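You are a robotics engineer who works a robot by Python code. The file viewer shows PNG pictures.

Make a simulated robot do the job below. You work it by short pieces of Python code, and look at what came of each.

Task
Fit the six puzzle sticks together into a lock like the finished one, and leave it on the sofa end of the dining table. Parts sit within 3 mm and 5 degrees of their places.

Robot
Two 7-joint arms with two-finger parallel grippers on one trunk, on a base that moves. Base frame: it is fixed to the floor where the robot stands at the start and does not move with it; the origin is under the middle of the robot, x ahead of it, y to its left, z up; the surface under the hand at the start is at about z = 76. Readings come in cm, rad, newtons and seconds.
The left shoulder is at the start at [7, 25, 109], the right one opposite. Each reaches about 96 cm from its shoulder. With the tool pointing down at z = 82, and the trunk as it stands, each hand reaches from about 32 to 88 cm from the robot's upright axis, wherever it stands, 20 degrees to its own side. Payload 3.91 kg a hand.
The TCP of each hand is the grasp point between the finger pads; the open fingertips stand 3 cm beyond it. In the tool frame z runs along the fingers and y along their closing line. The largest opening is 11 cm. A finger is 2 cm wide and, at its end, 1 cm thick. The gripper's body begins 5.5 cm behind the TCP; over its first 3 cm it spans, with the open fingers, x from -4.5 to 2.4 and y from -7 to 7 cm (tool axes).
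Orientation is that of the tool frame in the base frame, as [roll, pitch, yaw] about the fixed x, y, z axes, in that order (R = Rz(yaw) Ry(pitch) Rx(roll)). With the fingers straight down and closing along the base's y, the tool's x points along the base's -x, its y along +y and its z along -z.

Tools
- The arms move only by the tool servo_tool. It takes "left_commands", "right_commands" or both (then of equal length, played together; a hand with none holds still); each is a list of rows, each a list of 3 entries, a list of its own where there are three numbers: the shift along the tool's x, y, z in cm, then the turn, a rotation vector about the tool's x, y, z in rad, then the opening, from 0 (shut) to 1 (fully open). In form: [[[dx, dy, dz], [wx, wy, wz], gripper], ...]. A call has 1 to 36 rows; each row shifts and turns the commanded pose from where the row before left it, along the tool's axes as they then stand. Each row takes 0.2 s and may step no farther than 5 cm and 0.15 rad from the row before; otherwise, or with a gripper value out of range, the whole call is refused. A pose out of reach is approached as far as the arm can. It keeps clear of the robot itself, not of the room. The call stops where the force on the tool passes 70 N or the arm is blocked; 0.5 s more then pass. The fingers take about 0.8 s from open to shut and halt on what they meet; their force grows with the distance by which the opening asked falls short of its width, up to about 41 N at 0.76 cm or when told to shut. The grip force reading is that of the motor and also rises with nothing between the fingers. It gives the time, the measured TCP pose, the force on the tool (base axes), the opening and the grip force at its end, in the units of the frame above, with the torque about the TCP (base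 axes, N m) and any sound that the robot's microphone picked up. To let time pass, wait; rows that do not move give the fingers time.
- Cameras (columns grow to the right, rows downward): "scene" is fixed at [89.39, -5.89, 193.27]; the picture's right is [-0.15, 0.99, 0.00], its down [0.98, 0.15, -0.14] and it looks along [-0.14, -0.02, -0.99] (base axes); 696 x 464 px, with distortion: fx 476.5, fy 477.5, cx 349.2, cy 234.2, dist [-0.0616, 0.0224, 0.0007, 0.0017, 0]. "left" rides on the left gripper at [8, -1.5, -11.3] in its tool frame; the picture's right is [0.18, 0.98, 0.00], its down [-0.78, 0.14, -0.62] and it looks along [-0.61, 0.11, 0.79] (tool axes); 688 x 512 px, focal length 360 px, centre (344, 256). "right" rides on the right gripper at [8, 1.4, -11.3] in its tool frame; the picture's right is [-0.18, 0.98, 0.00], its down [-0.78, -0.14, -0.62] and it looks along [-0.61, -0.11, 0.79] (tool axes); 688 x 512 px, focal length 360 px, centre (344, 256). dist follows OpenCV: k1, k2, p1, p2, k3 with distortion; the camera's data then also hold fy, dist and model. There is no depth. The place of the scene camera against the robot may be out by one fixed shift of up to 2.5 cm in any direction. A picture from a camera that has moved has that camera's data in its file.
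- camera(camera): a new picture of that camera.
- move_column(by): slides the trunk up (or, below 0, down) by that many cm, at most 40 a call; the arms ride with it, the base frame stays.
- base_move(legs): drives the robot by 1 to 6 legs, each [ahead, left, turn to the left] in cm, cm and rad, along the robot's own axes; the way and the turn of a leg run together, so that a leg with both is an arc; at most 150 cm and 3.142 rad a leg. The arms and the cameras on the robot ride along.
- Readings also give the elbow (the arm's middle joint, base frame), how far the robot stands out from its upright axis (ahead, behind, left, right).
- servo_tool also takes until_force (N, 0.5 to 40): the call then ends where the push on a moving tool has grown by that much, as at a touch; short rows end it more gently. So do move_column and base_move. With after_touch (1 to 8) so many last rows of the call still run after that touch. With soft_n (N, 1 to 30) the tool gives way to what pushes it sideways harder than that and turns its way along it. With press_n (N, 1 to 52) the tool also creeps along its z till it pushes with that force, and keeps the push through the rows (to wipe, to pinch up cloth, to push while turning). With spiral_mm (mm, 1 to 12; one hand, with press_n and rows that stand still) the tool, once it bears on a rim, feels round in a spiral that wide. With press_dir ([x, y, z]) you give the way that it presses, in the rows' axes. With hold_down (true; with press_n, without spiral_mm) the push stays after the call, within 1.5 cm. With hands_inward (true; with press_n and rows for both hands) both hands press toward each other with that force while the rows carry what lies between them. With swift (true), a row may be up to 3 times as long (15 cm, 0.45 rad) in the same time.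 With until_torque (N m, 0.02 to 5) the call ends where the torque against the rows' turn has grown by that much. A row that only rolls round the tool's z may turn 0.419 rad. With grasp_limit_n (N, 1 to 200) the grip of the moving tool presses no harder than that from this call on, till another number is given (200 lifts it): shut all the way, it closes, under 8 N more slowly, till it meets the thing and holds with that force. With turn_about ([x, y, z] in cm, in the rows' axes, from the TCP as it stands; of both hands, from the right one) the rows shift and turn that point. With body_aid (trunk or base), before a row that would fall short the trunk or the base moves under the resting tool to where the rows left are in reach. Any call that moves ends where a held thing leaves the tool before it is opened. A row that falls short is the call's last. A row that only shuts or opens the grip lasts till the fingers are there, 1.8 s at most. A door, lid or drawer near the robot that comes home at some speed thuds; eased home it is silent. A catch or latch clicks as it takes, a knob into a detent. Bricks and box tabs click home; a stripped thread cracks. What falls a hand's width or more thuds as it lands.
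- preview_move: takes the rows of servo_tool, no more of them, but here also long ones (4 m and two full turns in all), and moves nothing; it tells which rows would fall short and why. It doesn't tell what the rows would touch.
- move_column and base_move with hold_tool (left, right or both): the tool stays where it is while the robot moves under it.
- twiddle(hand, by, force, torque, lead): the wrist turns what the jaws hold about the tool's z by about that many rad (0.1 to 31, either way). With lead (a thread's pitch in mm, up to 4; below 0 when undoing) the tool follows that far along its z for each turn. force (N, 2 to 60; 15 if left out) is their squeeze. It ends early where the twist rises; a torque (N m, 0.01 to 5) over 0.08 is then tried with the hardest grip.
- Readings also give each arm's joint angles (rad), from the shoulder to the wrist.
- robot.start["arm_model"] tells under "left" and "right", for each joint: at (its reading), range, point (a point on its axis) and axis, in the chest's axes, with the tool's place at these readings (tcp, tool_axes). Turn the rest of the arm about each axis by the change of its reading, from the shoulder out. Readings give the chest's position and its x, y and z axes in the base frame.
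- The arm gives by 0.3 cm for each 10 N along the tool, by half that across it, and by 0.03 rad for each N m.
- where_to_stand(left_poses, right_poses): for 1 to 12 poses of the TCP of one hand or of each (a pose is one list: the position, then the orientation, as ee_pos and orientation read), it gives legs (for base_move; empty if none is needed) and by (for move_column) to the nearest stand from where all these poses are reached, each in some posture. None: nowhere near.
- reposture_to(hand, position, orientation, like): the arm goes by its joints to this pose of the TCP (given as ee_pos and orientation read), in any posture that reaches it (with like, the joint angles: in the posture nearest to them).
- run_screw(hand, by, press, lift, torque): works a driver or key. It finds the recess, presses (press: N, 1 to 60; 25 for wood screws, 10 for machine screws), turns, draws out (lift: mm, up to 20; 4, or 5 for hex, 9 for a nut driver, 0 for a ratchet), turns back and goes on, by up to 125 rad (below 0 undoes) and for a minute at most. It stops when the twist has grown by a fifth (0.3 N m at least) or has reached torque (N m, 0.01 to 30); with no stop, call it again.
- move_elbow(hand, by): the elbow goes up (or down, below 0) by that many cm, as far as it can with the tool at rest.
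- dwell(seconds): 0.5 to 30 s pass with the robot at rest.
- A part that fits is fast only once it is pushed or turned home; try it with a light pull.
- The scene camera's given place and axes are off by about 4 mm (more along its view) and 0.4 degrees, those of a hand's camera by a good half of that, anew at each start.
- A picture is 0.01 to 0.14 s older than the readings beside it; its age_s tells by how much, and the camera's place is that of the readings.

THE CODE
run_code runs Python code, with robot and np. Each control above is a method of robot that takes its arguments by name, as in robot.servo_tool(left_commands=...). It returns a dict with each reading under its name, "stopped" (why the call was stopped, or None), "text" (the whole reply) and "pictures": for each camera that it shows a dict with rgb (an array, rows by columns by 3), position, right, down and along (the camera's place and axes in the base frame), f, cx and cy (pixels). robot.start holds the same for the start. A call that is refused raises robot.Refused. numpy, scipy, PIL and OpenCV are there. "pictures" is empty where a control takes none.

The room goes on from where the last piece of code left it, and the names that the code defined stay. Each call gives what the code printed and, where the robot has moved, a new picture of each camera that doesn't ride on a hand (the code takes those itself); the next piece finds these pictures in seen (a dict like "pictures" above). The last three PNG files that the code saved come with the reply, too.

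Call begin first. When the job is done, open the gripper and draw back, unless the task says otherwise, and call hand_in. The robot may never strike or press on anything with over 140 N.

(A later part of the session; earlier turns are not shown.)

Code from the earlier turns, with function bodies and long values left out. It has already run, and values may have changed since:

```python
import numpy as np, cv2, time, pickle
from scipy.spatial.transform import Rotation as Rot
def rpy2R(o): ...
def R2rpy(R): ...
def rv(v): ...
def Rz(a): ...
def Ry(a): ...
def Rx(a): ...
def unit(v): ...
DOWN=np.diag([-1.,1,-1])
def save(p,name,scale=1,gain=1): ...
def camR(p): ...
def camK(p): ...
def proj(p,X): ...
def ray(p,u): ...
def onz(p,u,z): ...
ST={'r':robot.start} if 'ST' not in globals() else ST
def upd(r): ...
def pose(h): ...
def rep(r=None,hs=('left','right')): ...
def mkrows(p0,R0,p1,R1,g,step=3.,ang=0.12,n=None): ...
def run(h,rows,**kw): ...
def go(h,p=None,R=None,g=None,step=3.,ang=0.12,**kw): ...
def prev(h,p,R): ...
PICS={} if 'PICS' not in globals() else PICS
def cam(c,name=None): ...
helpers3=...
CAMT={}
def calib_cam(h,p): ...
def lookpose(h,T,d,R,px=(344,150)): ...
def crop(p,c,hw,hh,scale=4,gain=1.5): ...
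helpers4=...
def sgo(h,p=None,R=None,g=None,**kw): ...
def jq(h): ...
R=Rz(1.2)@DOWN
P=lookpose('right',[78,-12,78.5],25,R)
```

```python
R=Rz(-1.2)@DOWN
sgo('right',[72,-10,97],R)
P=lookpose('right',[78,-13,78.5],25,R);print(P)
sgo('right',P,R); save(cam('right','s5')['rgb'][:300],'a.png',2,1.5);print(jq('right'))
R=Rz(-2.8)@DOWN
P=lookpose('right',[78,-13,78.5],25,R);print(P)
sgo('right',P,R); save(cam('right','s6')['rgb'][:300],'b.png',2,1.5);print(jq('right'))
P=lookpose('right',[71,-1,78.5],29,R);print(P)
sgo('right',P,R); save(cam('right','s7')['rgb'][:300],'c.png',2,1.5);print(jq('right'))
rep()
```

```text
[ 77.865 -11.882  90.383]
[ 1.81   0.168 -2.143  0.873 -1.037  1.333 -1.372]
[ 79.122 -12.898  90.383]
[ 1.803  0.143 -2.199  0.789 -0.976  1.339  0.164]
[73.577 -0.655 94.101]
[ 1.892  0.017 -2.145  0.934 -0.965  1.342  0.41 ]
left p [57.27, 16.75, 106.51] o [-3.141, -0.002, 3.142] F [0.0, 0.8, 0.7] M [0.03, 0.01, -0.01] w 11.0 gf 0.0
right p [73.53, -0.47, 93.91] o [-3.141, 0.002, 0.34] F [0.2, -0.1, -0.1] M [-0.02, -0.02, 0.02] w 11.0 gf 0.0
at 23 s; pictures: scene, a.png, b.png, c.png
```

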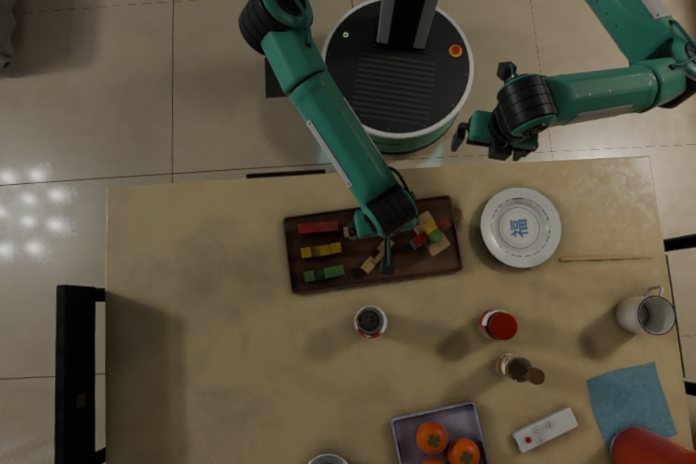

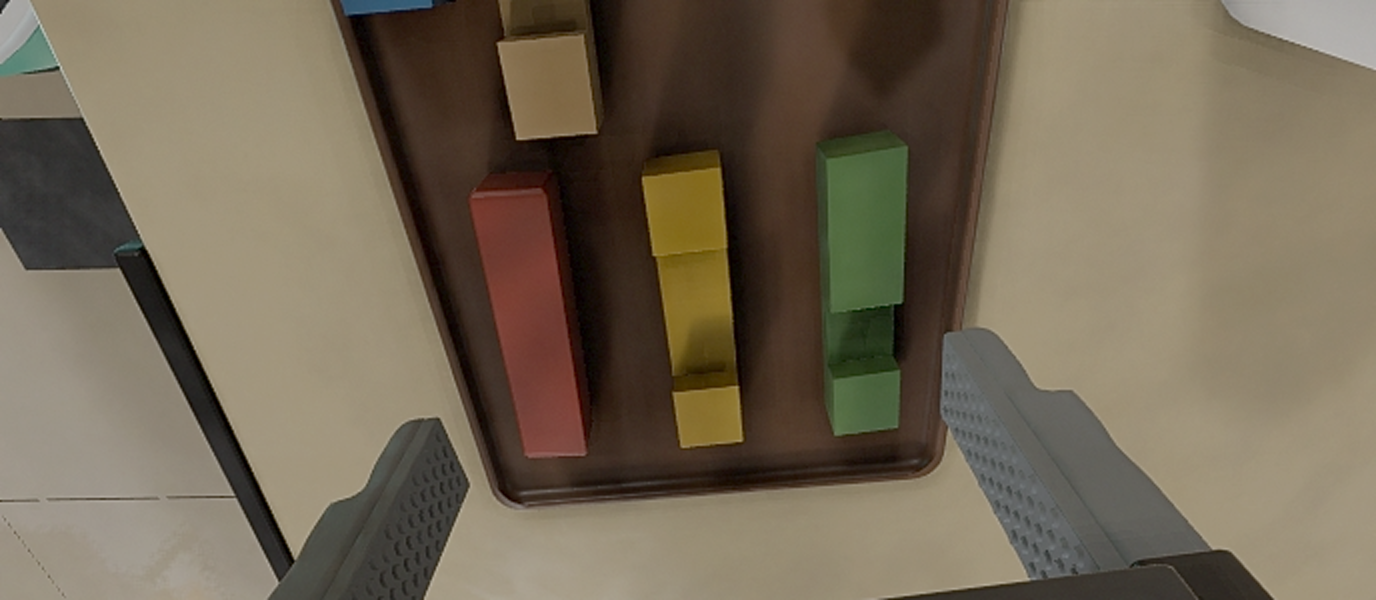

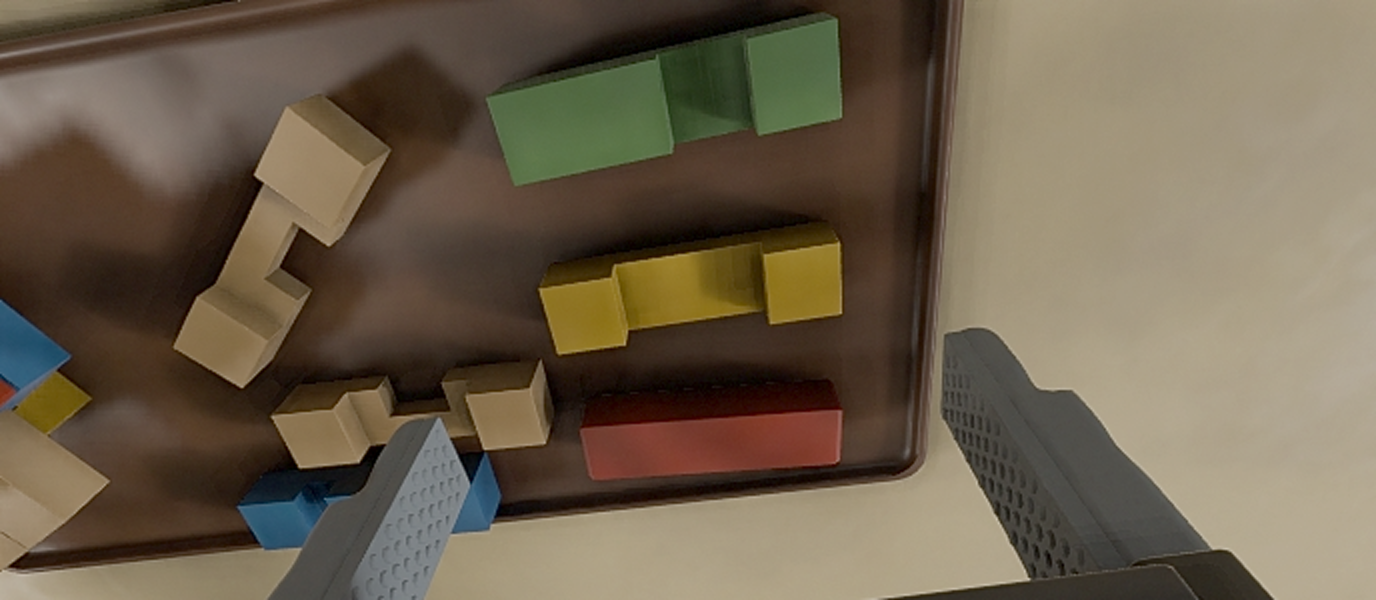

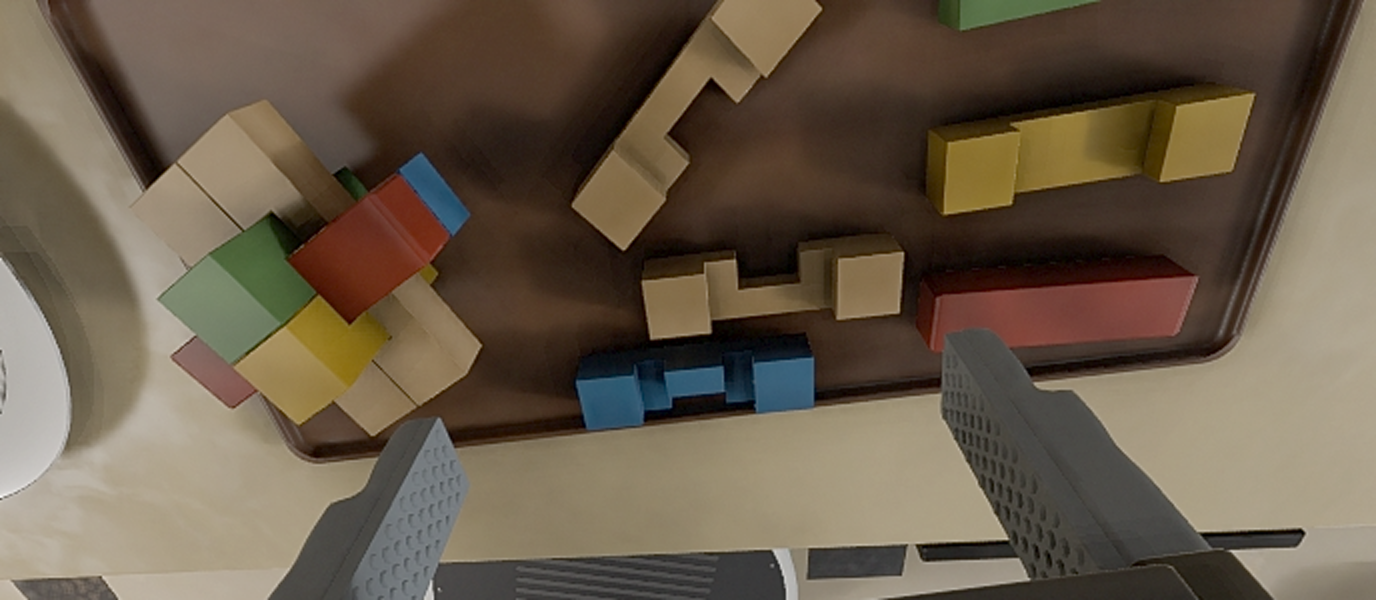

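```python
helpers5=r'''
from scipy.optimize import least_squares
from scipy.ndimage import map_coordinates, gaussian_filter
DIM=dict(u=1.2,h=1.2,L=4.8,e=0.0,d=0.0,hr=1.2,ch=0.2)
def notches(kind,D):
    u,e,d=D['u'],D['e'],D['d']; B=9
    if kind=='red': return []
    if kind=='yellow': return [(-2*u-e,2*u+e,-B,B,-d,B)]
    if kind=='green': return [(-e,2*u+e,-B,B,-d,B)]
    if kind=='wood': return [(-2*u-e,2*u+e,-B,B,-d,B),(-u-e,u+e,-d,B,-B,B)]
    if kind=='blue': return [(-2*u-e,-u+e,-B,B,-d,B),(u-e,2*u+e,-B,B,-d,B),(-u-e,u+e,-d,B,-B,B)]
D0=dict(u=1.2,h=1.2,L=4.8,e=0.01,d=0.01,hr=1.2,ch=0.2)
def coords(kind,D):
    h=D['hr'] if kind=='red' else D['h']
    c=[[-D['L'],D['L']],[-h,h],[-h,h]]
    for n in notches(kind,D):
        for k in range(3): c[k]+= [n[2*k],n[2*k+1]]
    return c
TOPO={}
def topo(kind):
    if kind in TOPO: return TOPO[kind]
    c=coords(kind,D0); idx=[];g=[]
    for k in range(3):
        v=np.array(c[k]); ok=np.where(np.abs(v)<8)[0]
        uq,ii=np.unique(np.round(v[ok],6),return_index=True); idx.append(ok[ii]); g.append(uq)
    m=[(x[1:]+x[:-1])/2 for x in g]
    X,Y,Z=np.meshgrid(*m,indexing='ij'); occ=np.ones(X.shape,bool)
    for n in notches(kind,D0): occ&=~((X>n[0])&(X<n[1])&(Y>n[2])&(Y<n[3])&(Z>n[4])&(Z<n[5]))
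    P=np.pad(occ,1); E=[]
    for ax in range(3):
        o=[k for k in range(3) if k!=ax]; Q=np.transpose(P,[ax]+o)
        for j in range(len(g[o[0]])):
            for k in range(len(g[o[1]])):
                st=None;pat=None
                for i in range(len(g[ax])):
                    q=Q[i+1,j:j+2,k:k+2]; s=q.sum(); key=tuple(q.ravel()) if s in(1,3) else None
                    if key!=pat:
                        if pat is not None:
                            a=[0,0,0];b=[0,0,0];a[ax]=st;b[ax]=i
                            a[o[0]]=b[o[0]]=j;a[o[1]]=b[o[1]]=k;E.append((a,b,sum(pat)))
                        st=i;pat=key
    cells=np.argwhere(occ)
    TOPO[kind]=(idx,E,cells); return TOPO[kind]
def geom(kind,D=None):
    D=D or DIM
    idx,E,cells=topo(kind); c=coords(kind,D); g=[np.array(c[k])[idx[k]] for k in range(3)]
    A=np.array([[g[k][e[0][k]] for k in range(3)] for e in E]);B=np.array([[g[k][e[1][k]] for k in range(3)] for e in E])
    lo=np.array([[g[k][q[k]] for k in range(3)] for q in cells]);hi=np.array([[g[k][q[k]+1] for k in range(3)] for q in cells])
    cv=np.array([e[2] for e in E])
    if kind=='red':
        ch=D['ch'];h=D['hr'];L=D['L'];A=[];B=[]
        cs=[(1,1),(1,-1),(-1,-1),(-1,1)]
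        for i,(a,b) in enumerate(cs):
            a2,b2=cs[(i+1)%4]
            A.append([-(L-ch),a*h,b*h]);B.append([L-ch,a*h,b*h])
            hc=h-D.get('cw',ch)
            for s in(-1,1):
                A.append([s*L,a*hc,b*hc]);B.append([s*L,a2*hc,b2*hc])
                A.append([s*(L-ch),a*h,b*h]);B.append([s*(L-ch),a2*h,b2*h])
        A=np.array(A);B=np.array(B);cv=np.ones(len(A),int)
        lo=np.array([[-(L-ch),-h,-h],[-L,-hc,-hc]]);hi=-lo
    return A,B,lo,hi,cv
def hit(C,X,lo,hi,eps=0.02):
    d=X-C; d=np.where(np.abs(d)<1e-9,1e-9,d); n=np.linalg.norm(d,axis=1)
    t1=(lo[None]-C)/d[:,None];t2=(hi[None]-C)/d[:,None]
    tn=np.minimum(t1,t2).max(2);tf=np.maximum(t1,t2).min(2)
    tf=np.minimum(tf,1-0.03/n[:,None])
    return (np.maximum(tf-np.maximum(tn,0),0)*n[:,None]).sum(1)>eps
def gripboxes(w):
    return np.array([[-1.15,w/2,-5.5],[-1.15,-w/2-1.2,-5.5],[-1.3,w/2,-5.5],[-1.3,-w/2-2.0,-5.5],[-4.5,-7.2,-16]]),np.array([[1.15,w/2+1.2,3.1],[1.15,-w/2,3.1],[1.3,w/2+2.0,0.3],[1.3,-w/2,0.3],[2.6,7.2,-5.3]])
def visible(p,X,objs,D=None):
    C=p['position'];v=np.ones(len(X),bool)
    for o in objs.values():
        _,_,lo,hi,_=geom(o['k'],D)
        v&=~hit((C-o['p'])@o['R'],(X-o['p'])@o['R'],lo,hi)
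    for (P,R,w) in p.get('hands',[(p['tcp'][0],p['tcp'][1],11)] if 'tcp' in p else []):
        lo,hi=gripboxes(w); v&=~hit((C-P)@R,(X-P)@R,lo,hi)
    v&=((X-C)@p['along'])>1
    u=proj(p,X);H,W=p['rgb'].shape[:2]
    v&=(u[:,0]>6)&(u[:,0]<W-7)&(u[:,1]>6)&(u[:,1]<H-7)
    return v
def samples(p,objs,name,D=None,sp=0.15,margin=0.15):
    o=objs[name];A,B,_,_,cv=geom(o['k'],D);I=[];T=[]
    for i in range(len(A)):
        l=np.linalg.norm(B[i]-A[i])
        if l<0.4: continue
        t=np.linspace(margin/l,1-margin/l,max(2,int(l/sp)));I+=[i]*len(t);T+=list(t)
    I=np.array(I);T=np.array(T)
    X=(A[I]+(B[I]-A[I])*T[:,None])@o['R'].T+o['p']
    v=visible(p,X,objs,D)
    return I[v],T[v]
def pts(o,I,T,D=None):
    A,B,_,_,_=geom(o['k'],D);return (A[I]+(B[I]-A[I])*T[:,None])@o['R'].T+o['p']
PXO=-0.5
def measure(p,objs,name,rad=4,D=None,thr=2.5):
    if 'f32' not in p: p['f32']=np.stack([gaussian_filter(p['rgb'][...,k].astype(np.float32),0.6) for k in range(3)],-1)
    I,T=samples(p,objs,name,D)
    if len(I)==0: return None
    o=objs[name];u=proj(p,pts(o,I,T,D));u2=proj(p,pts(o,I,T+0.01,D));t=u2-u;t/=np.linalg.norm(t,axis=1)[:,None]+1e-12
    n=np.c_[-t[:,1],t[:,0]];s=np.arange(-rad-1,rad+1.01,0.25);prof=0
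    for k in(-1.5,-0.5,0.5,1.5):
        q=u[:,None]+n[:,None]*s[None,:,None]+k*t[:,None]+PXO
        prof=prof+np.stack([map_coordinates(p['f32'][...,c],[q[...,1],q[...,0]],order=1,mode='nearest') for c in range(3)],-1)/4
    g=np.linalg.norm(prof[:,4:]-prof[:,:-4],axis=2);ss=s[2:-2]
    loc=np.zeros_like(g,bool);loc[:,1:-1]=(g[:,1:-1]>=g[:,2:])&(g[:,1:-1]>g[:,:-2])
    sc=np.where(loc,np.sqrt(g)*np.exp(-0.5*(ss/(0.7*rad))**2),0);j=sc.argmax(1).clip(2,len(ss)-3);ar=np.arange(len(j))
    a,b,c=g[ar,j-2],g[ar,j],g[ar,j+2];den=a-2*b+c
    off=ss[j]+0.5*np.clip(0.5*(a-c)/np.where(den<-1e-6,den,-1e-6),-1,1)
    ok=(b>thr)&(sc.max(1)>0)
    w=np.minimum(b/12,1)
    return dict(I=I[ok],T=T[ok],m=(u+n*off[:,None])[ok],n=n[ok],w=w[ok])
def moved(o,x): return dict(k=o['k'],p=o['p']+x[:3],R=rv(x[3:6])@o['R'])
def draw(p,objs,scale=3,box=None,gain=1.5,names=None):
    H,W=p['rgb'].shape[:2]
    if box is None:
        U=proj(p,np.vstack([geom(o['k'])[0]@o['R'].T+o['p'] for n,o in objs.items() if names is None or n in names]))
        box=[int(max(0,U[:,0].min()-25)),int(max(0,U[:,1].min()-25)),int(min(W,U[:,0].max()+25)),int(min(H,U[:,1].max()+25))]
    im=(255*(p['rgb'][box[1]:box[3],box[0]:box[2]]/255.)**(1/gain)).astype(np.uint8)
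    if scale is None: scale=min(1300/im.shape[1],900/im.shape[0])
    im=cv2.resize(im,None,fx=scale,fy=scale,interpolation=cv2.INTER_CUBIC)
    for n,o in objs.items():
        I,T=samples(p,objs,n,sp=0.2,margin=0.02)
        if len(I)==0: continue
        for q in (proj(p,pts(o,I,T))+PXO+0.5-box[:2])*scale-0.5:
            cv2.circle(im,(int(q[0]*16),int(q[1]*16)),16,(255,255,255) if o['k']!='wood' else (255,0,255),-1,cv2.LINE_AA,4)
    return im
def fit(pics,objs,names,rads=(8,5,3,2,2),prior=None,verbose=True):
    objs=dict(objs)
    for name in names:
        o0=objs[name]
        for rad in rads:
            M=[(p,measure(p,objs,name,rad)) for p in pics];M=[(p,m) for p,m in M if m is not None and len(m['I'])]
            if not M: print('no edges',name);break
            o=objs[name];XL=[(pts(o,m['I'],m['T'])-o['p'])@o['R'] for p,m in M]
            def f(x):
                q=moved(o,x);r=[((proj(p,xl@q['R'].T+q['p'])-m['m'])*m['n']).sum(1)*m['w'] for (p,m),xl in zip(M,XL)]
                pr=np.r_[q['p']-o0['p'],Rot.from_matrix(q['R']@o0['R'].T).as_rotvec()]*(np.array([1,1,1,5,5,5]) if prior is None else np.array(prior))
                return np.concatenate(r),pr
            x=np.zeros(6)
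            for it in range(6):
                r,pr=f(x);J=np.array([(np.concatenate(f(x+1e-5*e))-np.r_[r,pr])/1e-5 for e in np.eye(6)]).T
                w=np.r_[1/(1+(r/max(0.3,rad*0.2))**2),np.ones(6)]
                Hh=J.T@(J*w[:,None]);x=x-np.linalg.solve(Hh,J.T@(w*np.r_[r,pr]))
            objs[name]=moved(o,x)
        else:
            r,_=f(x)
            if verbose: print(name,'n',len(r),'med %.2f'%np.median(np.abs(r)),'inl %.2f'%np.mean(np.abs(r)<0.6),'p',objs[name]['p'],'rpy',R2rpy(objs[name]['R']),'sd',np.sqrt(np.diag(np.linalg.inv(Hh))))
    return objs
'''
open('h5.py','w').write(helpers5); exec(helpers5)
def from_top(p,k,u0,u1,z=78.8):
    a=onz(p,np.array(u0)/2,z);b=onz(p,np.array(u1)/2,z);d=b-a;print(k,np.linalg.norm(d))
    return dict(k=k,p=(a+b)/2-[0,0,1.2],R=Rz(np.arctan2(d[1],d[0])))
s1=PICS['s1'];s2=PICS['s2'];s6=PICS['s6']
O={}
O['red']=from_top(s1,'red',(448,210),(764,195))
O['yellow']=from_top(s1,'yellow',(498,385),(770,351))
O['green']=from_top(s1,'green',(775,480),(535,510))
O['w1']=from_top(s1,'wood',(1120,223),(806,247))
O['blue']=from_top(s1,'blue',(926,104),(1285,70))
O['w2']=from_top(s2,'wood',(730,560),(897,388))
save(draw(s1,O,3),'a.png');save(draw(s6,O,3),'b.png')
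```

```text
red 9.622557762523938
yellow 9.67620179582188
green 9.697437145855474
wood 9.739606334341133
blue 9.832427289692214
wood 9.560230182907244
at 23 s; pictures: a.png, b.png
```

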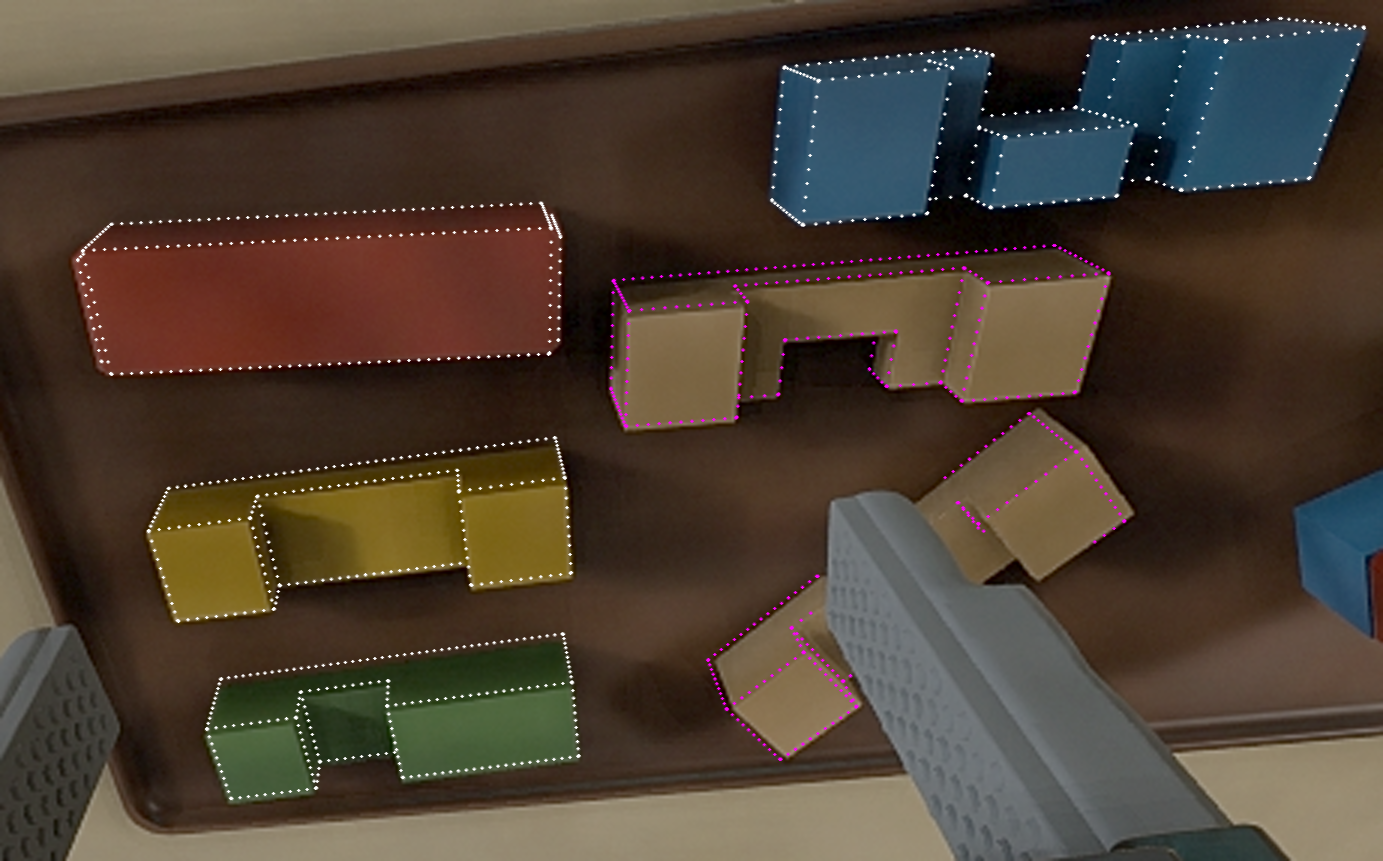

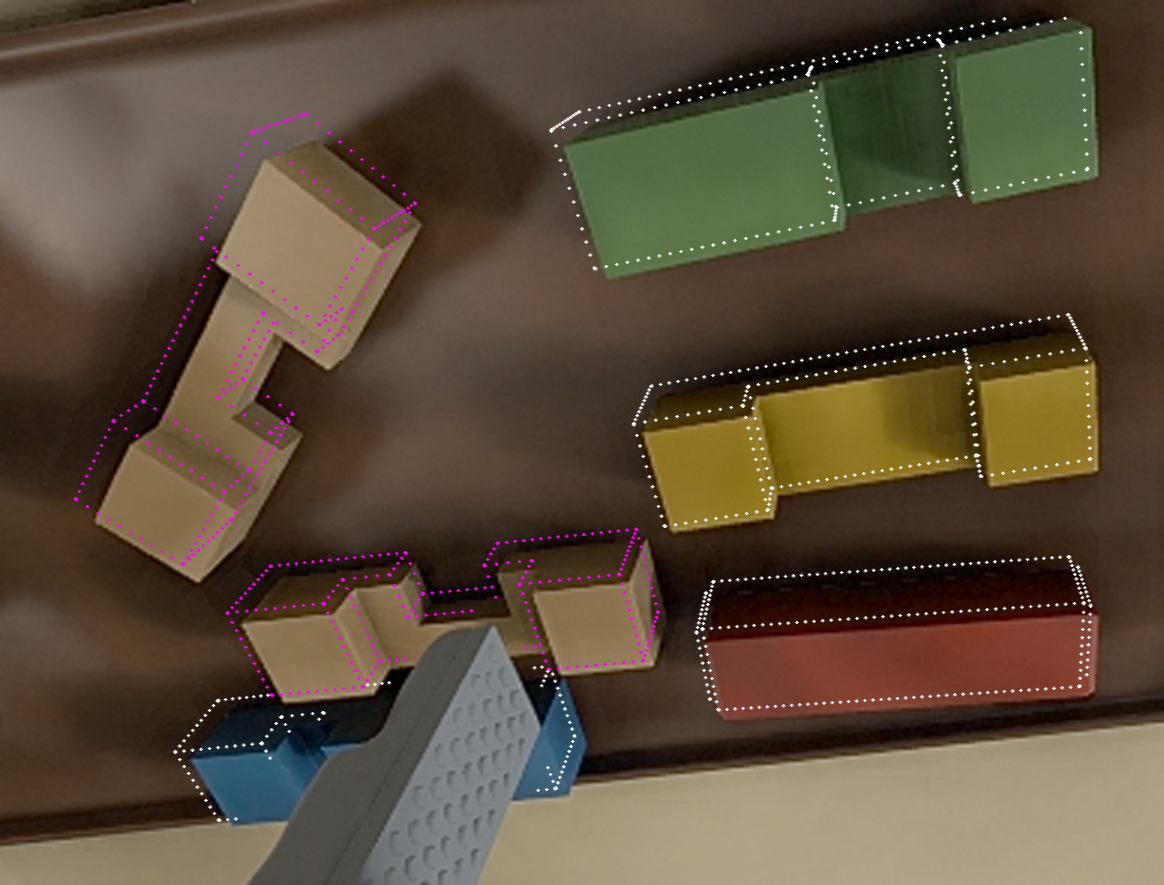

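```python
helpers6=r'''
def withcam(p,x,he=None,h='right'):
    q=dict(p);P,R=p['tcp']
    c,Rc=CAMT0[h]
    if he is not None: c=c+he[:3];Rc=rv(he[3:6])@Rc
    P=P+x[:3];R=rv(x[3:6])@R
    q['position']=P+R@c;M=R@Rc;q['right'],q['down'],q['along']=M.T
    return q
'''
exec(helpers6);open('h6.py','w').write(helpers6)
names=['s1','s2','s3','s4','s5','s6','s7']
cs=[calib_cam('right',PICS[n]) for n in names]
print(np.array([c[0] for c in cs]))
print(np.array([Rot.from_matrix(c[1]@cs[0][1].T).as_rotvec() for c in cs])*1000)
CAMT0={'right':(np.mean([c[0] for c in cs],0),Rot.from_matrix([c[1] for c in cs]).mean().as_matrix()),'left':CAMT['left']}
OP={}
for n in names:
    print(n); OP[n]=fit([PICS[n]],O,list(O),prior=[3,3,3,30,30,10])
```

```text
[[  7.965   1.399 -11.395]
 [  7.957   1.519 -11.317]
 [  7.957   1.37  -11.318]
 [  8.074   1.474 -11.299]
 [  7.9     1.55  -11.405]
 [  8.129   1.292 -11.271]
 [  8.009   1.307 -11.467]]
[[-0.     0.    -0.   ]
 [ 2.053 -1.562 -1.041]
 [ 1.053  0.354  0.438]
 [-1.41   1.19  -0.741]
 [ 1.788  1.15  -1.924]
 [-2.226 -0.117  0.27 ]
 [ 0.287  1.731 -0.799]]
s1
red n 284 med 0.27 inl 0.79 p [ 73.253 -14.711  77.865] rpy [0.01  0.011 1.808] sd [0.018 0.011 0.059 0.019 0.01  0.005]
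yellow n 327 med 0.23 inl 0.82 p [ 78.664 -13.089  77.777] rpy [-0.014  0.01   1.875] sd [0.025 0.008 0.053 0.01  0.007 0.005]
green n 323 med 0.16 inl 0.96 p [ 84.054 -11.479  77.727] rpy [ 0.001 -0.012 -1.238] sd [0.048 0.01  0.064 0.011 0.009 0.009]
w1 n 389 med 0.23 inl 0.85 p [72.245 -3.6   77.683] rpy [ 0.008  0.022 -1.293] sd [0.01  0.019 0.045 0.006 0.006 0.002]
blue n 432 med 0.17 inl 0.92 p [67.654 -1.43  77.677] rpy [-0.004 -0.021  1.844] sd [0.004 0.026 0.048 0.005 0.004 0.001]
w2 n 232 med 0.14 inl 0.86 p [77.723  0.5   77.848] rpy [-0.025 -0.009  2.581] sd [0.019 0.024 0.042 0.009 0.009 0.007]
s2
red n 300 med 0.15 inl 0.87 p [ 73.399 -14.813  77.571] rpy [0.007 0.075 1.785] sd [0.043 0.04  0.084 0.009 0.008 0.004]
yellow n 178 med 0.11 inl 0.99 p [ 78.906 -13.25   77.438] rpy [-0.008  0.006  1.873] sd [0.064 0.027 0.105 0.009 0.009 0.005]
green n 177 med 0.08 inl 0.99 p [ 84.169 -11.595  77.664] rpy [ 0.014 -0.005 -1.239] sd [0.107 0.041 0.124 0.012 0.012 0.01 ]
w1 n 381 med 0.17 inl 0.77 p [72.262 -3.723 77.829] rpy [ 0.015  0.003 -1.298] sd [0.016 0.006 0.04  0.008 0.006 0.003]
blue n 444 med 0.18 inl 0.91 p [67.706 -1.588 77.833] rpy [-0.009 -0.002  1.841] sd [0.007 0.006 0.033 0.006 0.005 0.002]
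w2 n 382 med 0.22 inl 0.95 p [77.874  0.446 77.646] rpy [-0.018  0.016  2.569] sd [0.036 0.014 0.056 0.007 0.006 0.004]
s3
red n 231 med 0.18 inl 0.74 p [ 73.261 -14.82   77.574] rpy [-0.008  0.083  1.813] sd [0.018 0.038 0.08  0.01  0.014 0.004]
yellow n 185 med 0.07 inl 0.91 p [ 78.701 -13.269  77.37 ] rpy [-0.001 -0.     1.877] sd [0.033 0.028 0.125 0.01  0.009 0.005]
green n 114 med 0.06 inl 0.98 p [ 84.047 -11.591  77.652] rpy [ 0.011  0.    -1.229] sd [0.119 0.055 0.3   0.019 0.013 0.008]
w1 n 304 med 0.25 inl 0.84 p [72.184 -3.749 77.774] rpy [-0.006  0.02  -1.3  ] sd [0.008 0.007 0.048 0.01  0.01  0.002]
blue n 416 med 0.27 inl 0.82 p [67.61  -1.593 77.71 ] rpy [ 0.012 -0.023  1.838] sd [0.008 0.008 0.045 0.008 0.005 0.002]
w2 n 315 med 0.19 inl 0.95 p [77.719  0.405 77.704] rpy [-0.01   0.008  2.575] sd [0.015 0.012 0.064 0.007 0.008 0.003]
s4
red n 240 med 0.22 inl 0.80 p [ 73.163 -14.849  77.539] rpy [-0.008  0.08   1.816] sd [0.019 0.038 0.082 0.011 0.016 0.003]
yellow n 194 med 0.08 inl 0.92 p [ 78.604 -13.306  77.3  ] rpy [-0.    -0.002  1.878] sd [0.031 0.027 0.123 0.01  0.009 0.005]
green n 150 med 0.06 inl 0.97 p [ 83.949 -11.627  77.59 ] rpy [ 0.01   0.002 -1.228] sd [0.079 0.045 0.194 0.014 0.01  0.006]
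w1 n 302 med 0.27 inl 0.85 p [72.076 -3.792 77.742] rpy [-0.006  0.02  -1.299] sd [0.009 0.007 0.049 0.01  0.01  0.002]
blue n 388 med 0.28 inl 0.80 p [67.499 -1.632 77.673] rpy [ 0.012 -0.028  1.838] sd [0.01  0.01  0.051 0.008 0.006 0.002]
w2 n 320 med 0.19 inl 0.91 p [77.605  0.361 77.72 ] rpy [-0.012  0.007  2.575] sd [0.015 0.011 0.063 0.007 0.009 0.003]
s5
red n 292 med 0.16 inl 0.82 p [ 73.163 -15.075  77.708] rpy [0.003 0.079 1.826] sd [0.016 0.037 0.081 0.01  0.009 0.004]
yellow n 265 med 0.18 inl 0.96 p [ 78.599 -13.495  77.71 ] rpy [-0.004  0.014  1.882] sd [0.01  0.026 0.064 0.007 0.009 0.002]
green n 356 med 0.16 inl 0.92 p [ 84.044 -11.898  77.611] rpy [ 0.007 -0.022 -1.229] sd [0.022 0.025 0.066 0.008 0.006 0.002]
w1 n 98 med 0.14 inl 0.93 p [72.002 -3.799 77.4  ] rpy [-0.001 -0.01  -1.3  ] sd [0.046 0.032 0.158 0.021 0.01  0.012]
no edges blue
no edges w2
s6
red n 261 med 0.16 inl 0.93 p [ 73.139 -14.91   77.766] rpy [-0.018  0.003  1.81 ] sd [0.035 0.015 0.05  0.018 0.01  0.012]
yellow n 348 med 0.26 inl 0.75 p [ 78.424 -13.318  77.675] rpy [ 0.    -0.007  1.878] sd [0.018 0.008 0.047 0.012 0.008 0.005]
green n 352 med 0.25 inl 0.78 p [ 83.782 -11.709  77.557] rpy [ 0.003  0.031 -1.227] sd [0.006 0.008 0.052 0.009 0.005 0.002]
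w1 n 360 med 0.24 inl 0.92 p [71.825 -3.803 77.391] rpy [-0.009  0.022 -1.309] sd [0.041 0.022 0.064 0.006 0.008 0.004]
blue n 137 med 0.10 inl 0.94 p [67.413 -1.735 77.584] rpy [ 0.004 -0.005  1.842] sd [0.076 0.035 0.09  0.009 0.017 0.007]
w2 n 395 med 0.24 inl 0.94 p [77.382  0.432 77.316] rpy [-0.002 -0.021  2.584] sd [0.026 0.031 0.06  0.005 0.005 0.002]
s7
red n 250 med 0.21 inl 0.76 p [ 72.929 -14.837  77.881] rpy [-0.007  0.022  1.818] sd [0.044 0.074 0.126 0.012 0.011 0.006]
yellow n 358 med 0.21 inl 0.89 p [ 78.247 -13.394  77.538] rpy [0.004 0.028 1.889] sd [0.01  0.045 0.082 0.007 0.007 0.003]
green n 38 med 0.08 inl 1.00 p [ 83.693 -11.653  77.669] rpy [ 0.012  0.    -1.226] sd [0.062 0.117 0.318 0.028 0.017 0.016]
w1 n 390 med 0.25 inl 0.78 p [71.825 -3.8   77.828] rpy [-0.011 -0.011 -1.295] sd [0.02  0.013 0.058 0.012 0.008 0.005]
blue n 364 med 0.18 inl 0.88 p [67.32  -1.65  77.872] rpy [-0.006 -0.006  1.843] sd [0.033 0.01  0.058 0.009 0.01  0.005]
w2 n 291 med 0.29 inl 0.81 p [77.344  0.352 77.818] rpy [ 0.049 -0.012  2.592] sd [0.018 0.008 0.084 0.009 0.01  0.003]
at 23 s; pictures: none, as the robot has not moved
```

```python
def campert(p,x,he):
    # he in camera frame, x in world about camera centre
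    q={k:v for k,v in p.items()};M=camR(p)
    q['position']=p['position']+M@he[:3]+x[:3];M=rv(x[3:6])@M@rv(he[3:6]);q['right'],q['down'],q['along']=M.T
    return q
keys=list(O);dk=['u','h','L','e','d','hr','ch','cw']
DIM['cw']=0.2
def unpack(x):
    D=dict(zip(dk,x[:8]));z=x[8];he=x[9:15]
    ob={k:dict(k=O[k]['k'],p=np.array([x[15+3*i],x[16+3*i],z+(D['hr'] if k=='red' else D['h'])]),R=Rz(x[17+3*i])) for i,k in enumerate(keys)}
    ps={n:campert(PICS[n],x[33+6*i:39+6*i],he) for i,n in enumerate(names)}
    return D,ob,ps
x=np.r_[[DIM[k] for k in dk],76.45,np.zeros(6),np.concatenate([[*np.mean([OP[n][k]['p'][:2] for n in ['s1','s2','s6','s7']],0),R2rpy(OP['s1'][k]['R'])[2]] for k in keys]),np.zeros(6*len(names))]
MM={n:{k:measure(PICS[n],OP[n],k,2) for k in keys} for n in names}
def res(x):
    D,ob,ps=unpack(x);r=[]
    G={k:geom(ob[k]['k'],D)[:2] for k in keys}
    for n in names:
        for k in keys:
            m=MM[n][k]
            if m is None or len(m['I'])==0: continue
            A,B=G[k];X=(A[m['I']]+(B[m['I']]-A[m['I']])*m['T'][:,None])@ob[k]['R'].T+ob[k]['p']
            r.append(((proj(ps[n],X)-m['m'])*m['n']).sum(1)*m['w'])
    pr=np.r_[x[9:12]/0.25,x[12:15]/0.005,(x[33:].reshape(-1,6)/[0.07,0.07,0.07,0.002,0.002,0.002]).ravel()]
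    return np.concatenate(r),pr
def gn(res,x,its=6,c=0.4):
    for it in range(its):
        r,pr=res(x);a=np.r_[r,pr];J=np.array([(np.concatenate(res(x+1e-5*e))-a)/1e-5 for e in np.eye(len(x))]).T
        w=np.r_[1/(1+(r/c)**2),np.ones(len(pr))];H=J.T@(J*w[:,None])+1e-6*np.eye(len(x));x=x-np.linalg.solve(H,J.T@(w*a))
    return x,np.sqrt(np.diag(np.linalg.inv(H))),r
x,sd,r=gn(res,x,6,2.)
for rep_ in range(3):
    D,ob,ps=unpack(x)
    MM={n:{k:measure(ps[n],ob,k,2,D) for k in keys} for n in names}
    x,sd,r=gn(res,x,4)
    print(np.median(np.abs(r)),np.mean(np.abs(r)<0.5),dict(zip(dk,x[:8].round(3))),x[8])
print(sd[:15]);print('he',x[9:15]*[1,1,1,1000,1000,1000])
print(x[33:].reshape(-1,6)*[1,1,1,1000,1000,1000])
D,ob,ps=unpack(x)
for n in names:
    P,R=PICS[n]['tcp'];print(n,R.T@(ps[n]['position']-P),Rot.from_matrix(R.T@camR(ps[n])@CAMT0['right'][1].T).as_rotvec()*1000)
for k in keys: print(k,ob[k]['p'],R2rpy(ob[k]['R']))
DIM.update(D)
save(draw(ps['s2'],ob,4,box=[90,30,500,300]),'a.png');save(draw(ps['s6'],ob,4),'b.png')
```

```text
0.13094916154150307 0.9165644171779141 {'u': np.float64(1.204), 'h': np.float64(1.178), 'L': np.float64(4.812), 'e': np.float64(0.02), 'd': np.float64(0.026), 'hr': np.float64(1.175), 'ch': np.float64(0.027), 'cw': np.float64(0.074)} 76.75498864568328
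0.1335529613451965 0.9173124339556181 {'u': np.float64(1.204), 'h': np.float64(1.178), 'L': np.float64(4.81), 'e': np.float64(0.02), 'd': np.float64(0.026), 'hr': np.float64(1.175), 'ch': np.float64(0.023), 'cw': np.float64(0.088)} 76.76222794682118
0.13318041175042694 0.9168646080760094 {'u': np.float64(1.204), 'h': np.float64(1.178), 'L': np.float64(4.81), 'e': np.float64(0.02), 'd': np.float64(0.026), 'hr': np.float64(1.175), 'ch': np.float64(0.024), 'cw': np.float64(0.088)} 76.76254514535552
[0.006 0.006 0.024 0.003 0.003 0.006 0.006 0.011 0.178 0.042 0.094 0.151 0.001 0.002 0.003]
he [ 0.037 -0.074 -0.255 -1.873 -2.791 -1.064]
[[ 0.02  -0.059 -0.006 -0.474  0.138  0.458]
 [-0.024 -0.005 -0.    -0.554  0.239  0.683]
 [-0.028 -0.007 -0.018  0.022 -0.414  0.21 ]
 [ 0.051  0.051  0.009 -0.705 -1.579 -0.298]
 [-0.004  0.044 -0.06   0.832 -0.619 -1.26 ]
 [-0.064  0.001  0.086  0.809  0.774  0.354]
 [ 0.05  -0.024 -0.011 -1.115 -1.314  0.08 ]]
s1 [  8.173   1.411 -11.544] [ 3.314 -1.419  0.966]
s2 [  8.187   1.594 -11.471] [ 5.467 -2.944 -0.304]
s3 [  8.182   1.444 -11.446] [ 4.107 -1.782  1.682]
s4 [  8.225   1.587 -11.484] [ 2.357 -1.936  1.313]
s5 [  8.147   1.636 -11.501] [ 3.829 -0.033  0.754]
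s6 [  8.274   1.345 -11.512] [ 1.716 -2.302  1.338]
s7 [  8.252   1.421 -11.611] [1.722 0.873 0.54 ]
red [ 73.132 -14.84   77.938] [0.   0.   1.81]
yellow [ 78.513 -13.235  77.94 ] [0.   0.   1.88]
green [ 83.894 -11.622  77.94 ] [ 0.     0.    -1.227]
w1 [72.065 -3.784 77.94 ] [ 0.     0.    -1.298]
blue [67.501 -1.638 77.94 ] [0.    0.    1.841]
w2 [77.587  0.358 77.94 ] [0.    0.    2.578]
at 23 s; pictures: a.png, b.png
```

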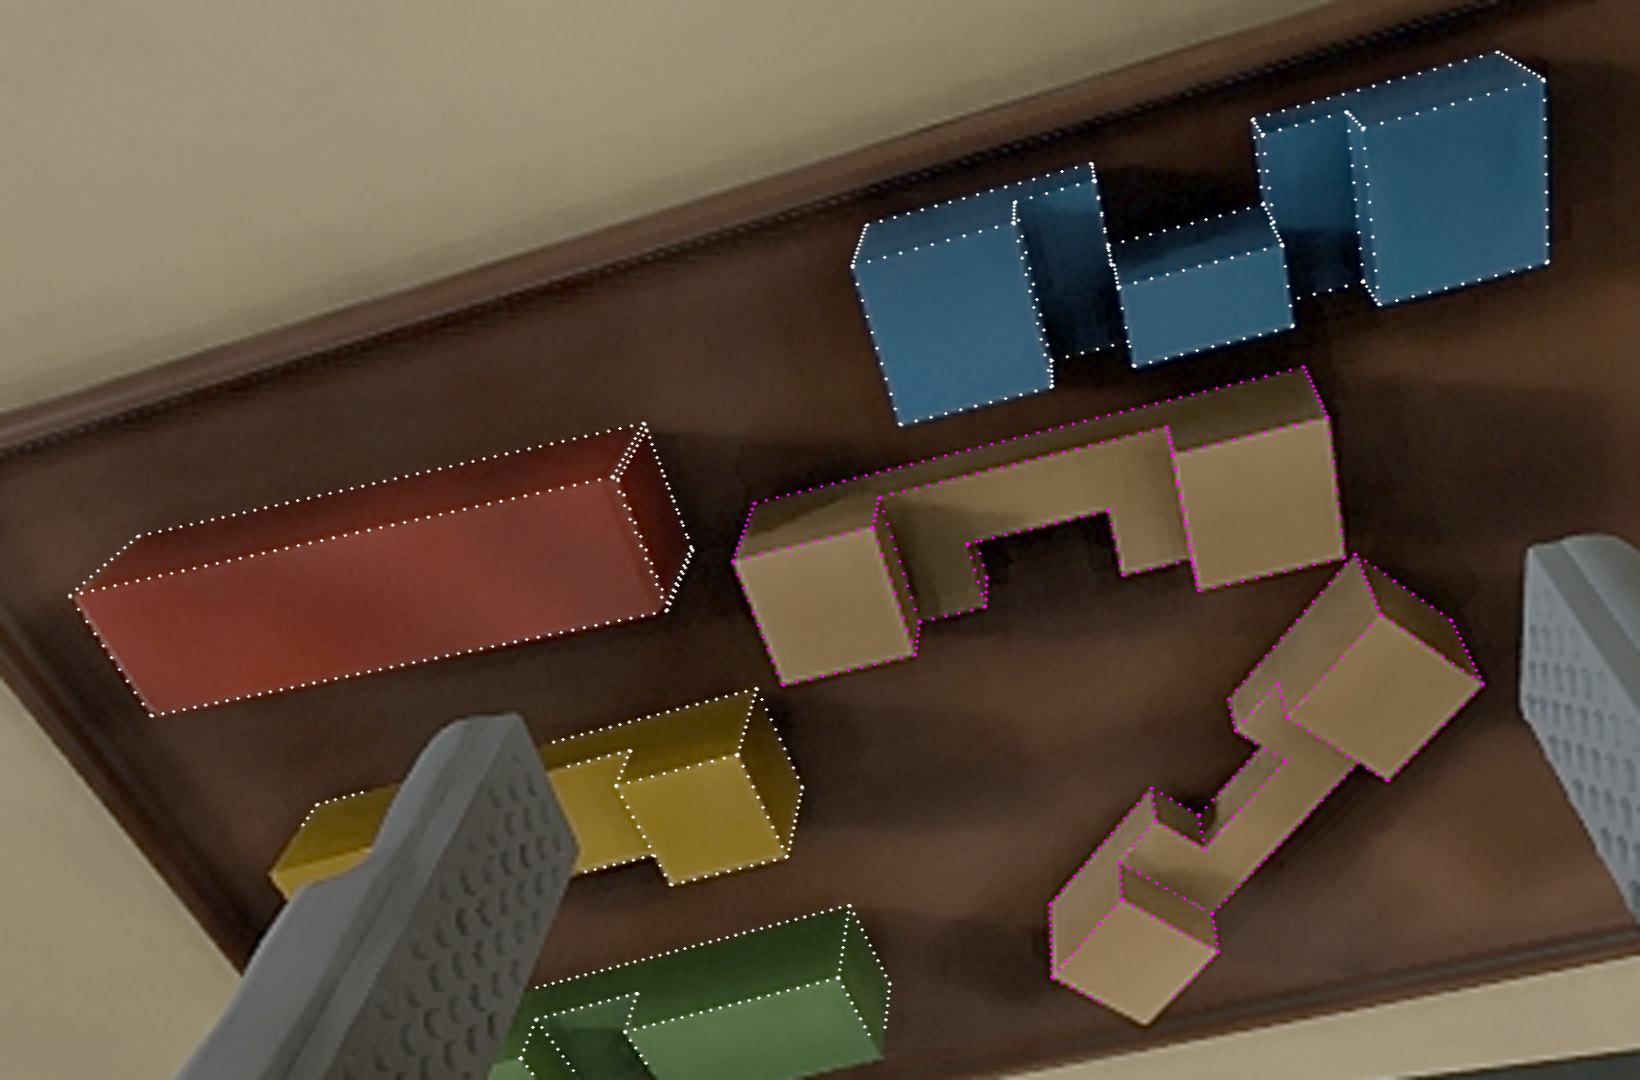

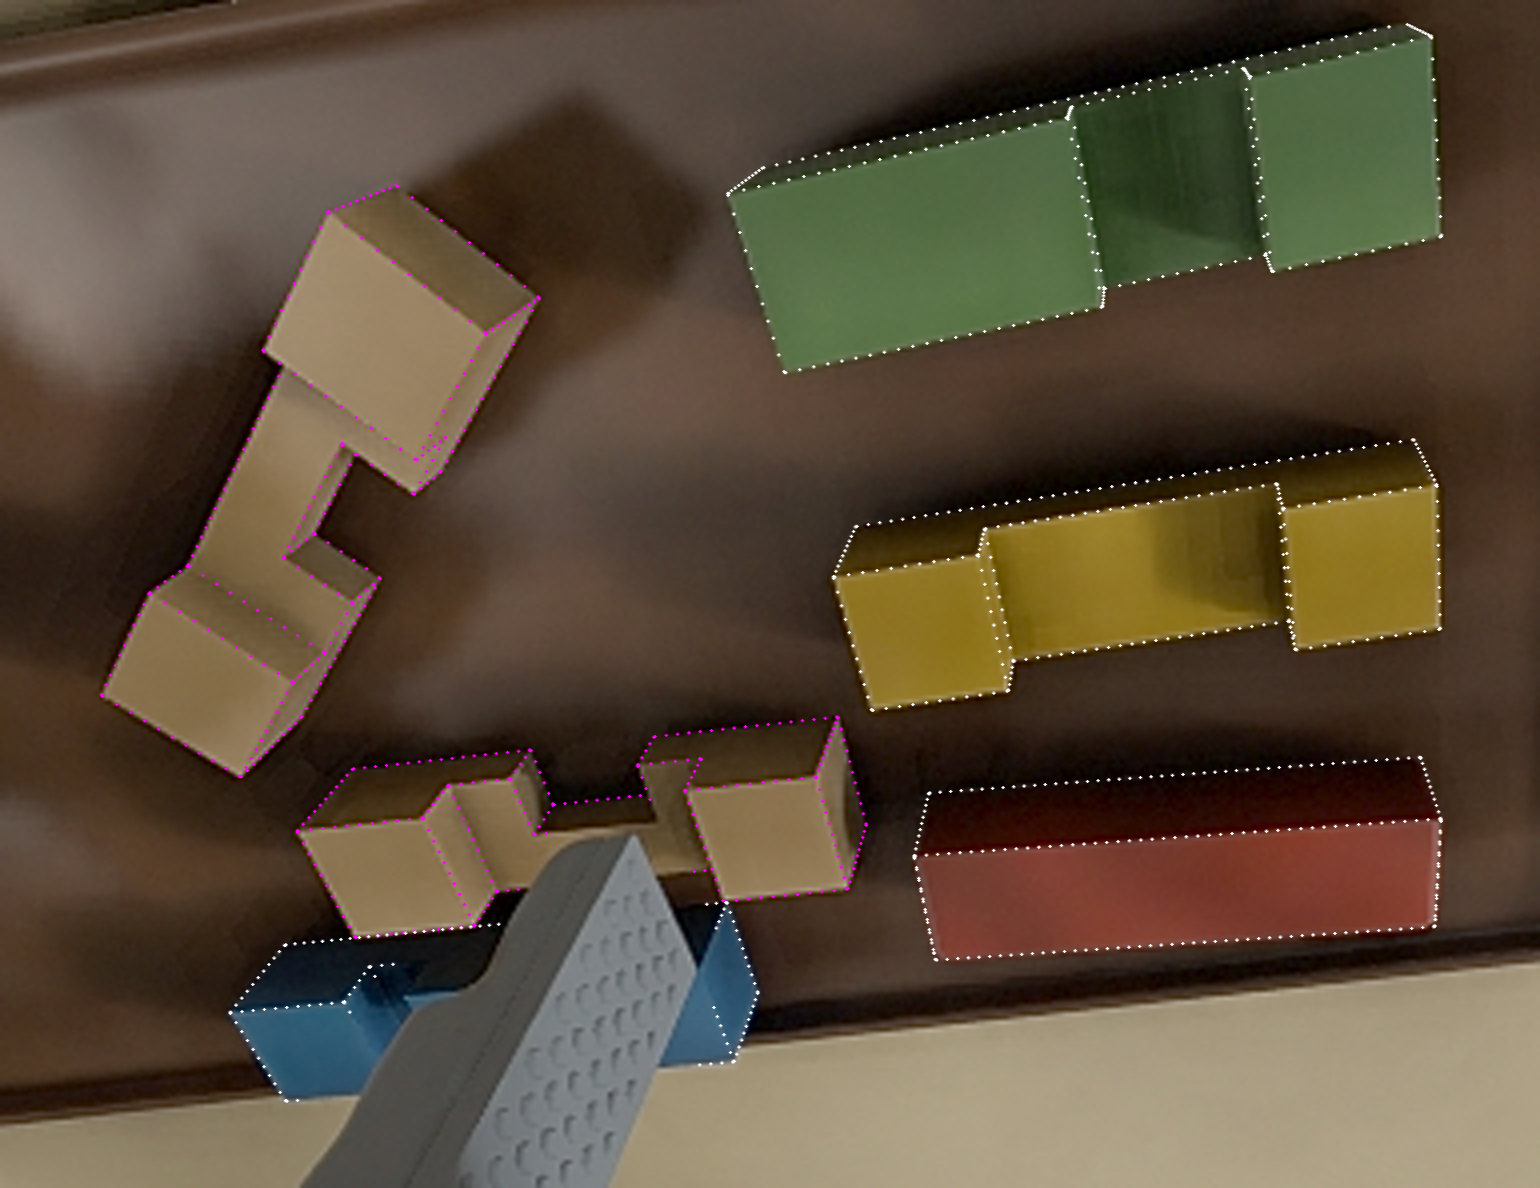

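```python
DIM.update(u=1.2,h=1.175,L=4.8,e=0.025,d=0.025,hr=1.175,ch=0.3,cw=0.2)
TRAY0=ob; HE0=x[9:15].copy()
sgo('right',[62,-20,100],Rz(-1.4)@DOWN)
sgo('right',[50,-35,100],Rz(0.0)@DOWN)
R=Ry(-0.5)@DOWN
sgo('right',[40,-38,92],R)
save(cam('right','f1')['rgb'][:330],'a.png',2,1.5)
sgo('right',[42,-50,92],Rz(-0.5)@Ry(-0.1)@DOWN)
save(cam('right','f2')['rgb'][:330],'b.png',2,1.5)
rep()
```

```text
Traceback (most recent call last):
  File "code11", line 7, in <module>
    sgo('right',[40,-38,92],R)
    ~~~^^^^^^^^^^^^^^^^^^^^^^^
RuntimeError: right hand would fall short: row 4 (row 4: joint 4 at its end (1 is at the shoulder); short by 0.7 cm and 0.035 rad; the last pose is in reach with the trunk moved by -10.0 cm; with body_aid the robot looks for a place from which the rows are in reach)
at 30 s; pictures: scene
```

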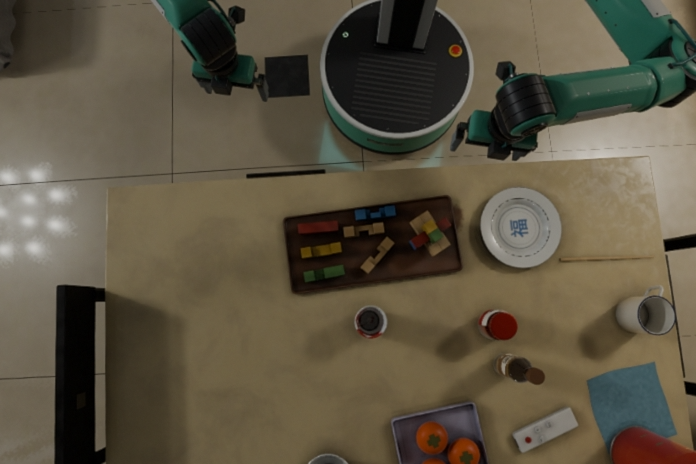

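```python
save(cam('right','f0')['rgb'][:330],'a.png',2,1.5)
sgo('right',[45,-42,95],Ry(-0.25)@DOWN)
save(cam('right','f1')['rgb'][:330],'b.png',2,1.5)
sgo('right',[44,-55,92],Rz(0.4)@Ry(-0.2)@DOWN)
save(cam('right','f2')['rgb'][:330],'c.png',2,1.5)
rep()
```

```text
Traceback (most recent call last):
  File "code12", line 5, in <module>
    sgo('right',[44,-55,92],Rz(0.4)@Ry(-0.2)@DOWN)
    ~~~^^^^^^^^^^^^^^^^^^^^^^^^^^^^^^^^^^^^^^^^^^^
RuntimeError: right hand would fall short: row 3 (row 3: joint 7 at its end (1 is at the shoulder); short by 4.1 cm and 0.122 rad; another posture of the arm reaches the last pose; with body_aid the robot looks for a place from which the rows are in reach)
at 31 s; pictures: scene, a.png, b.png
```

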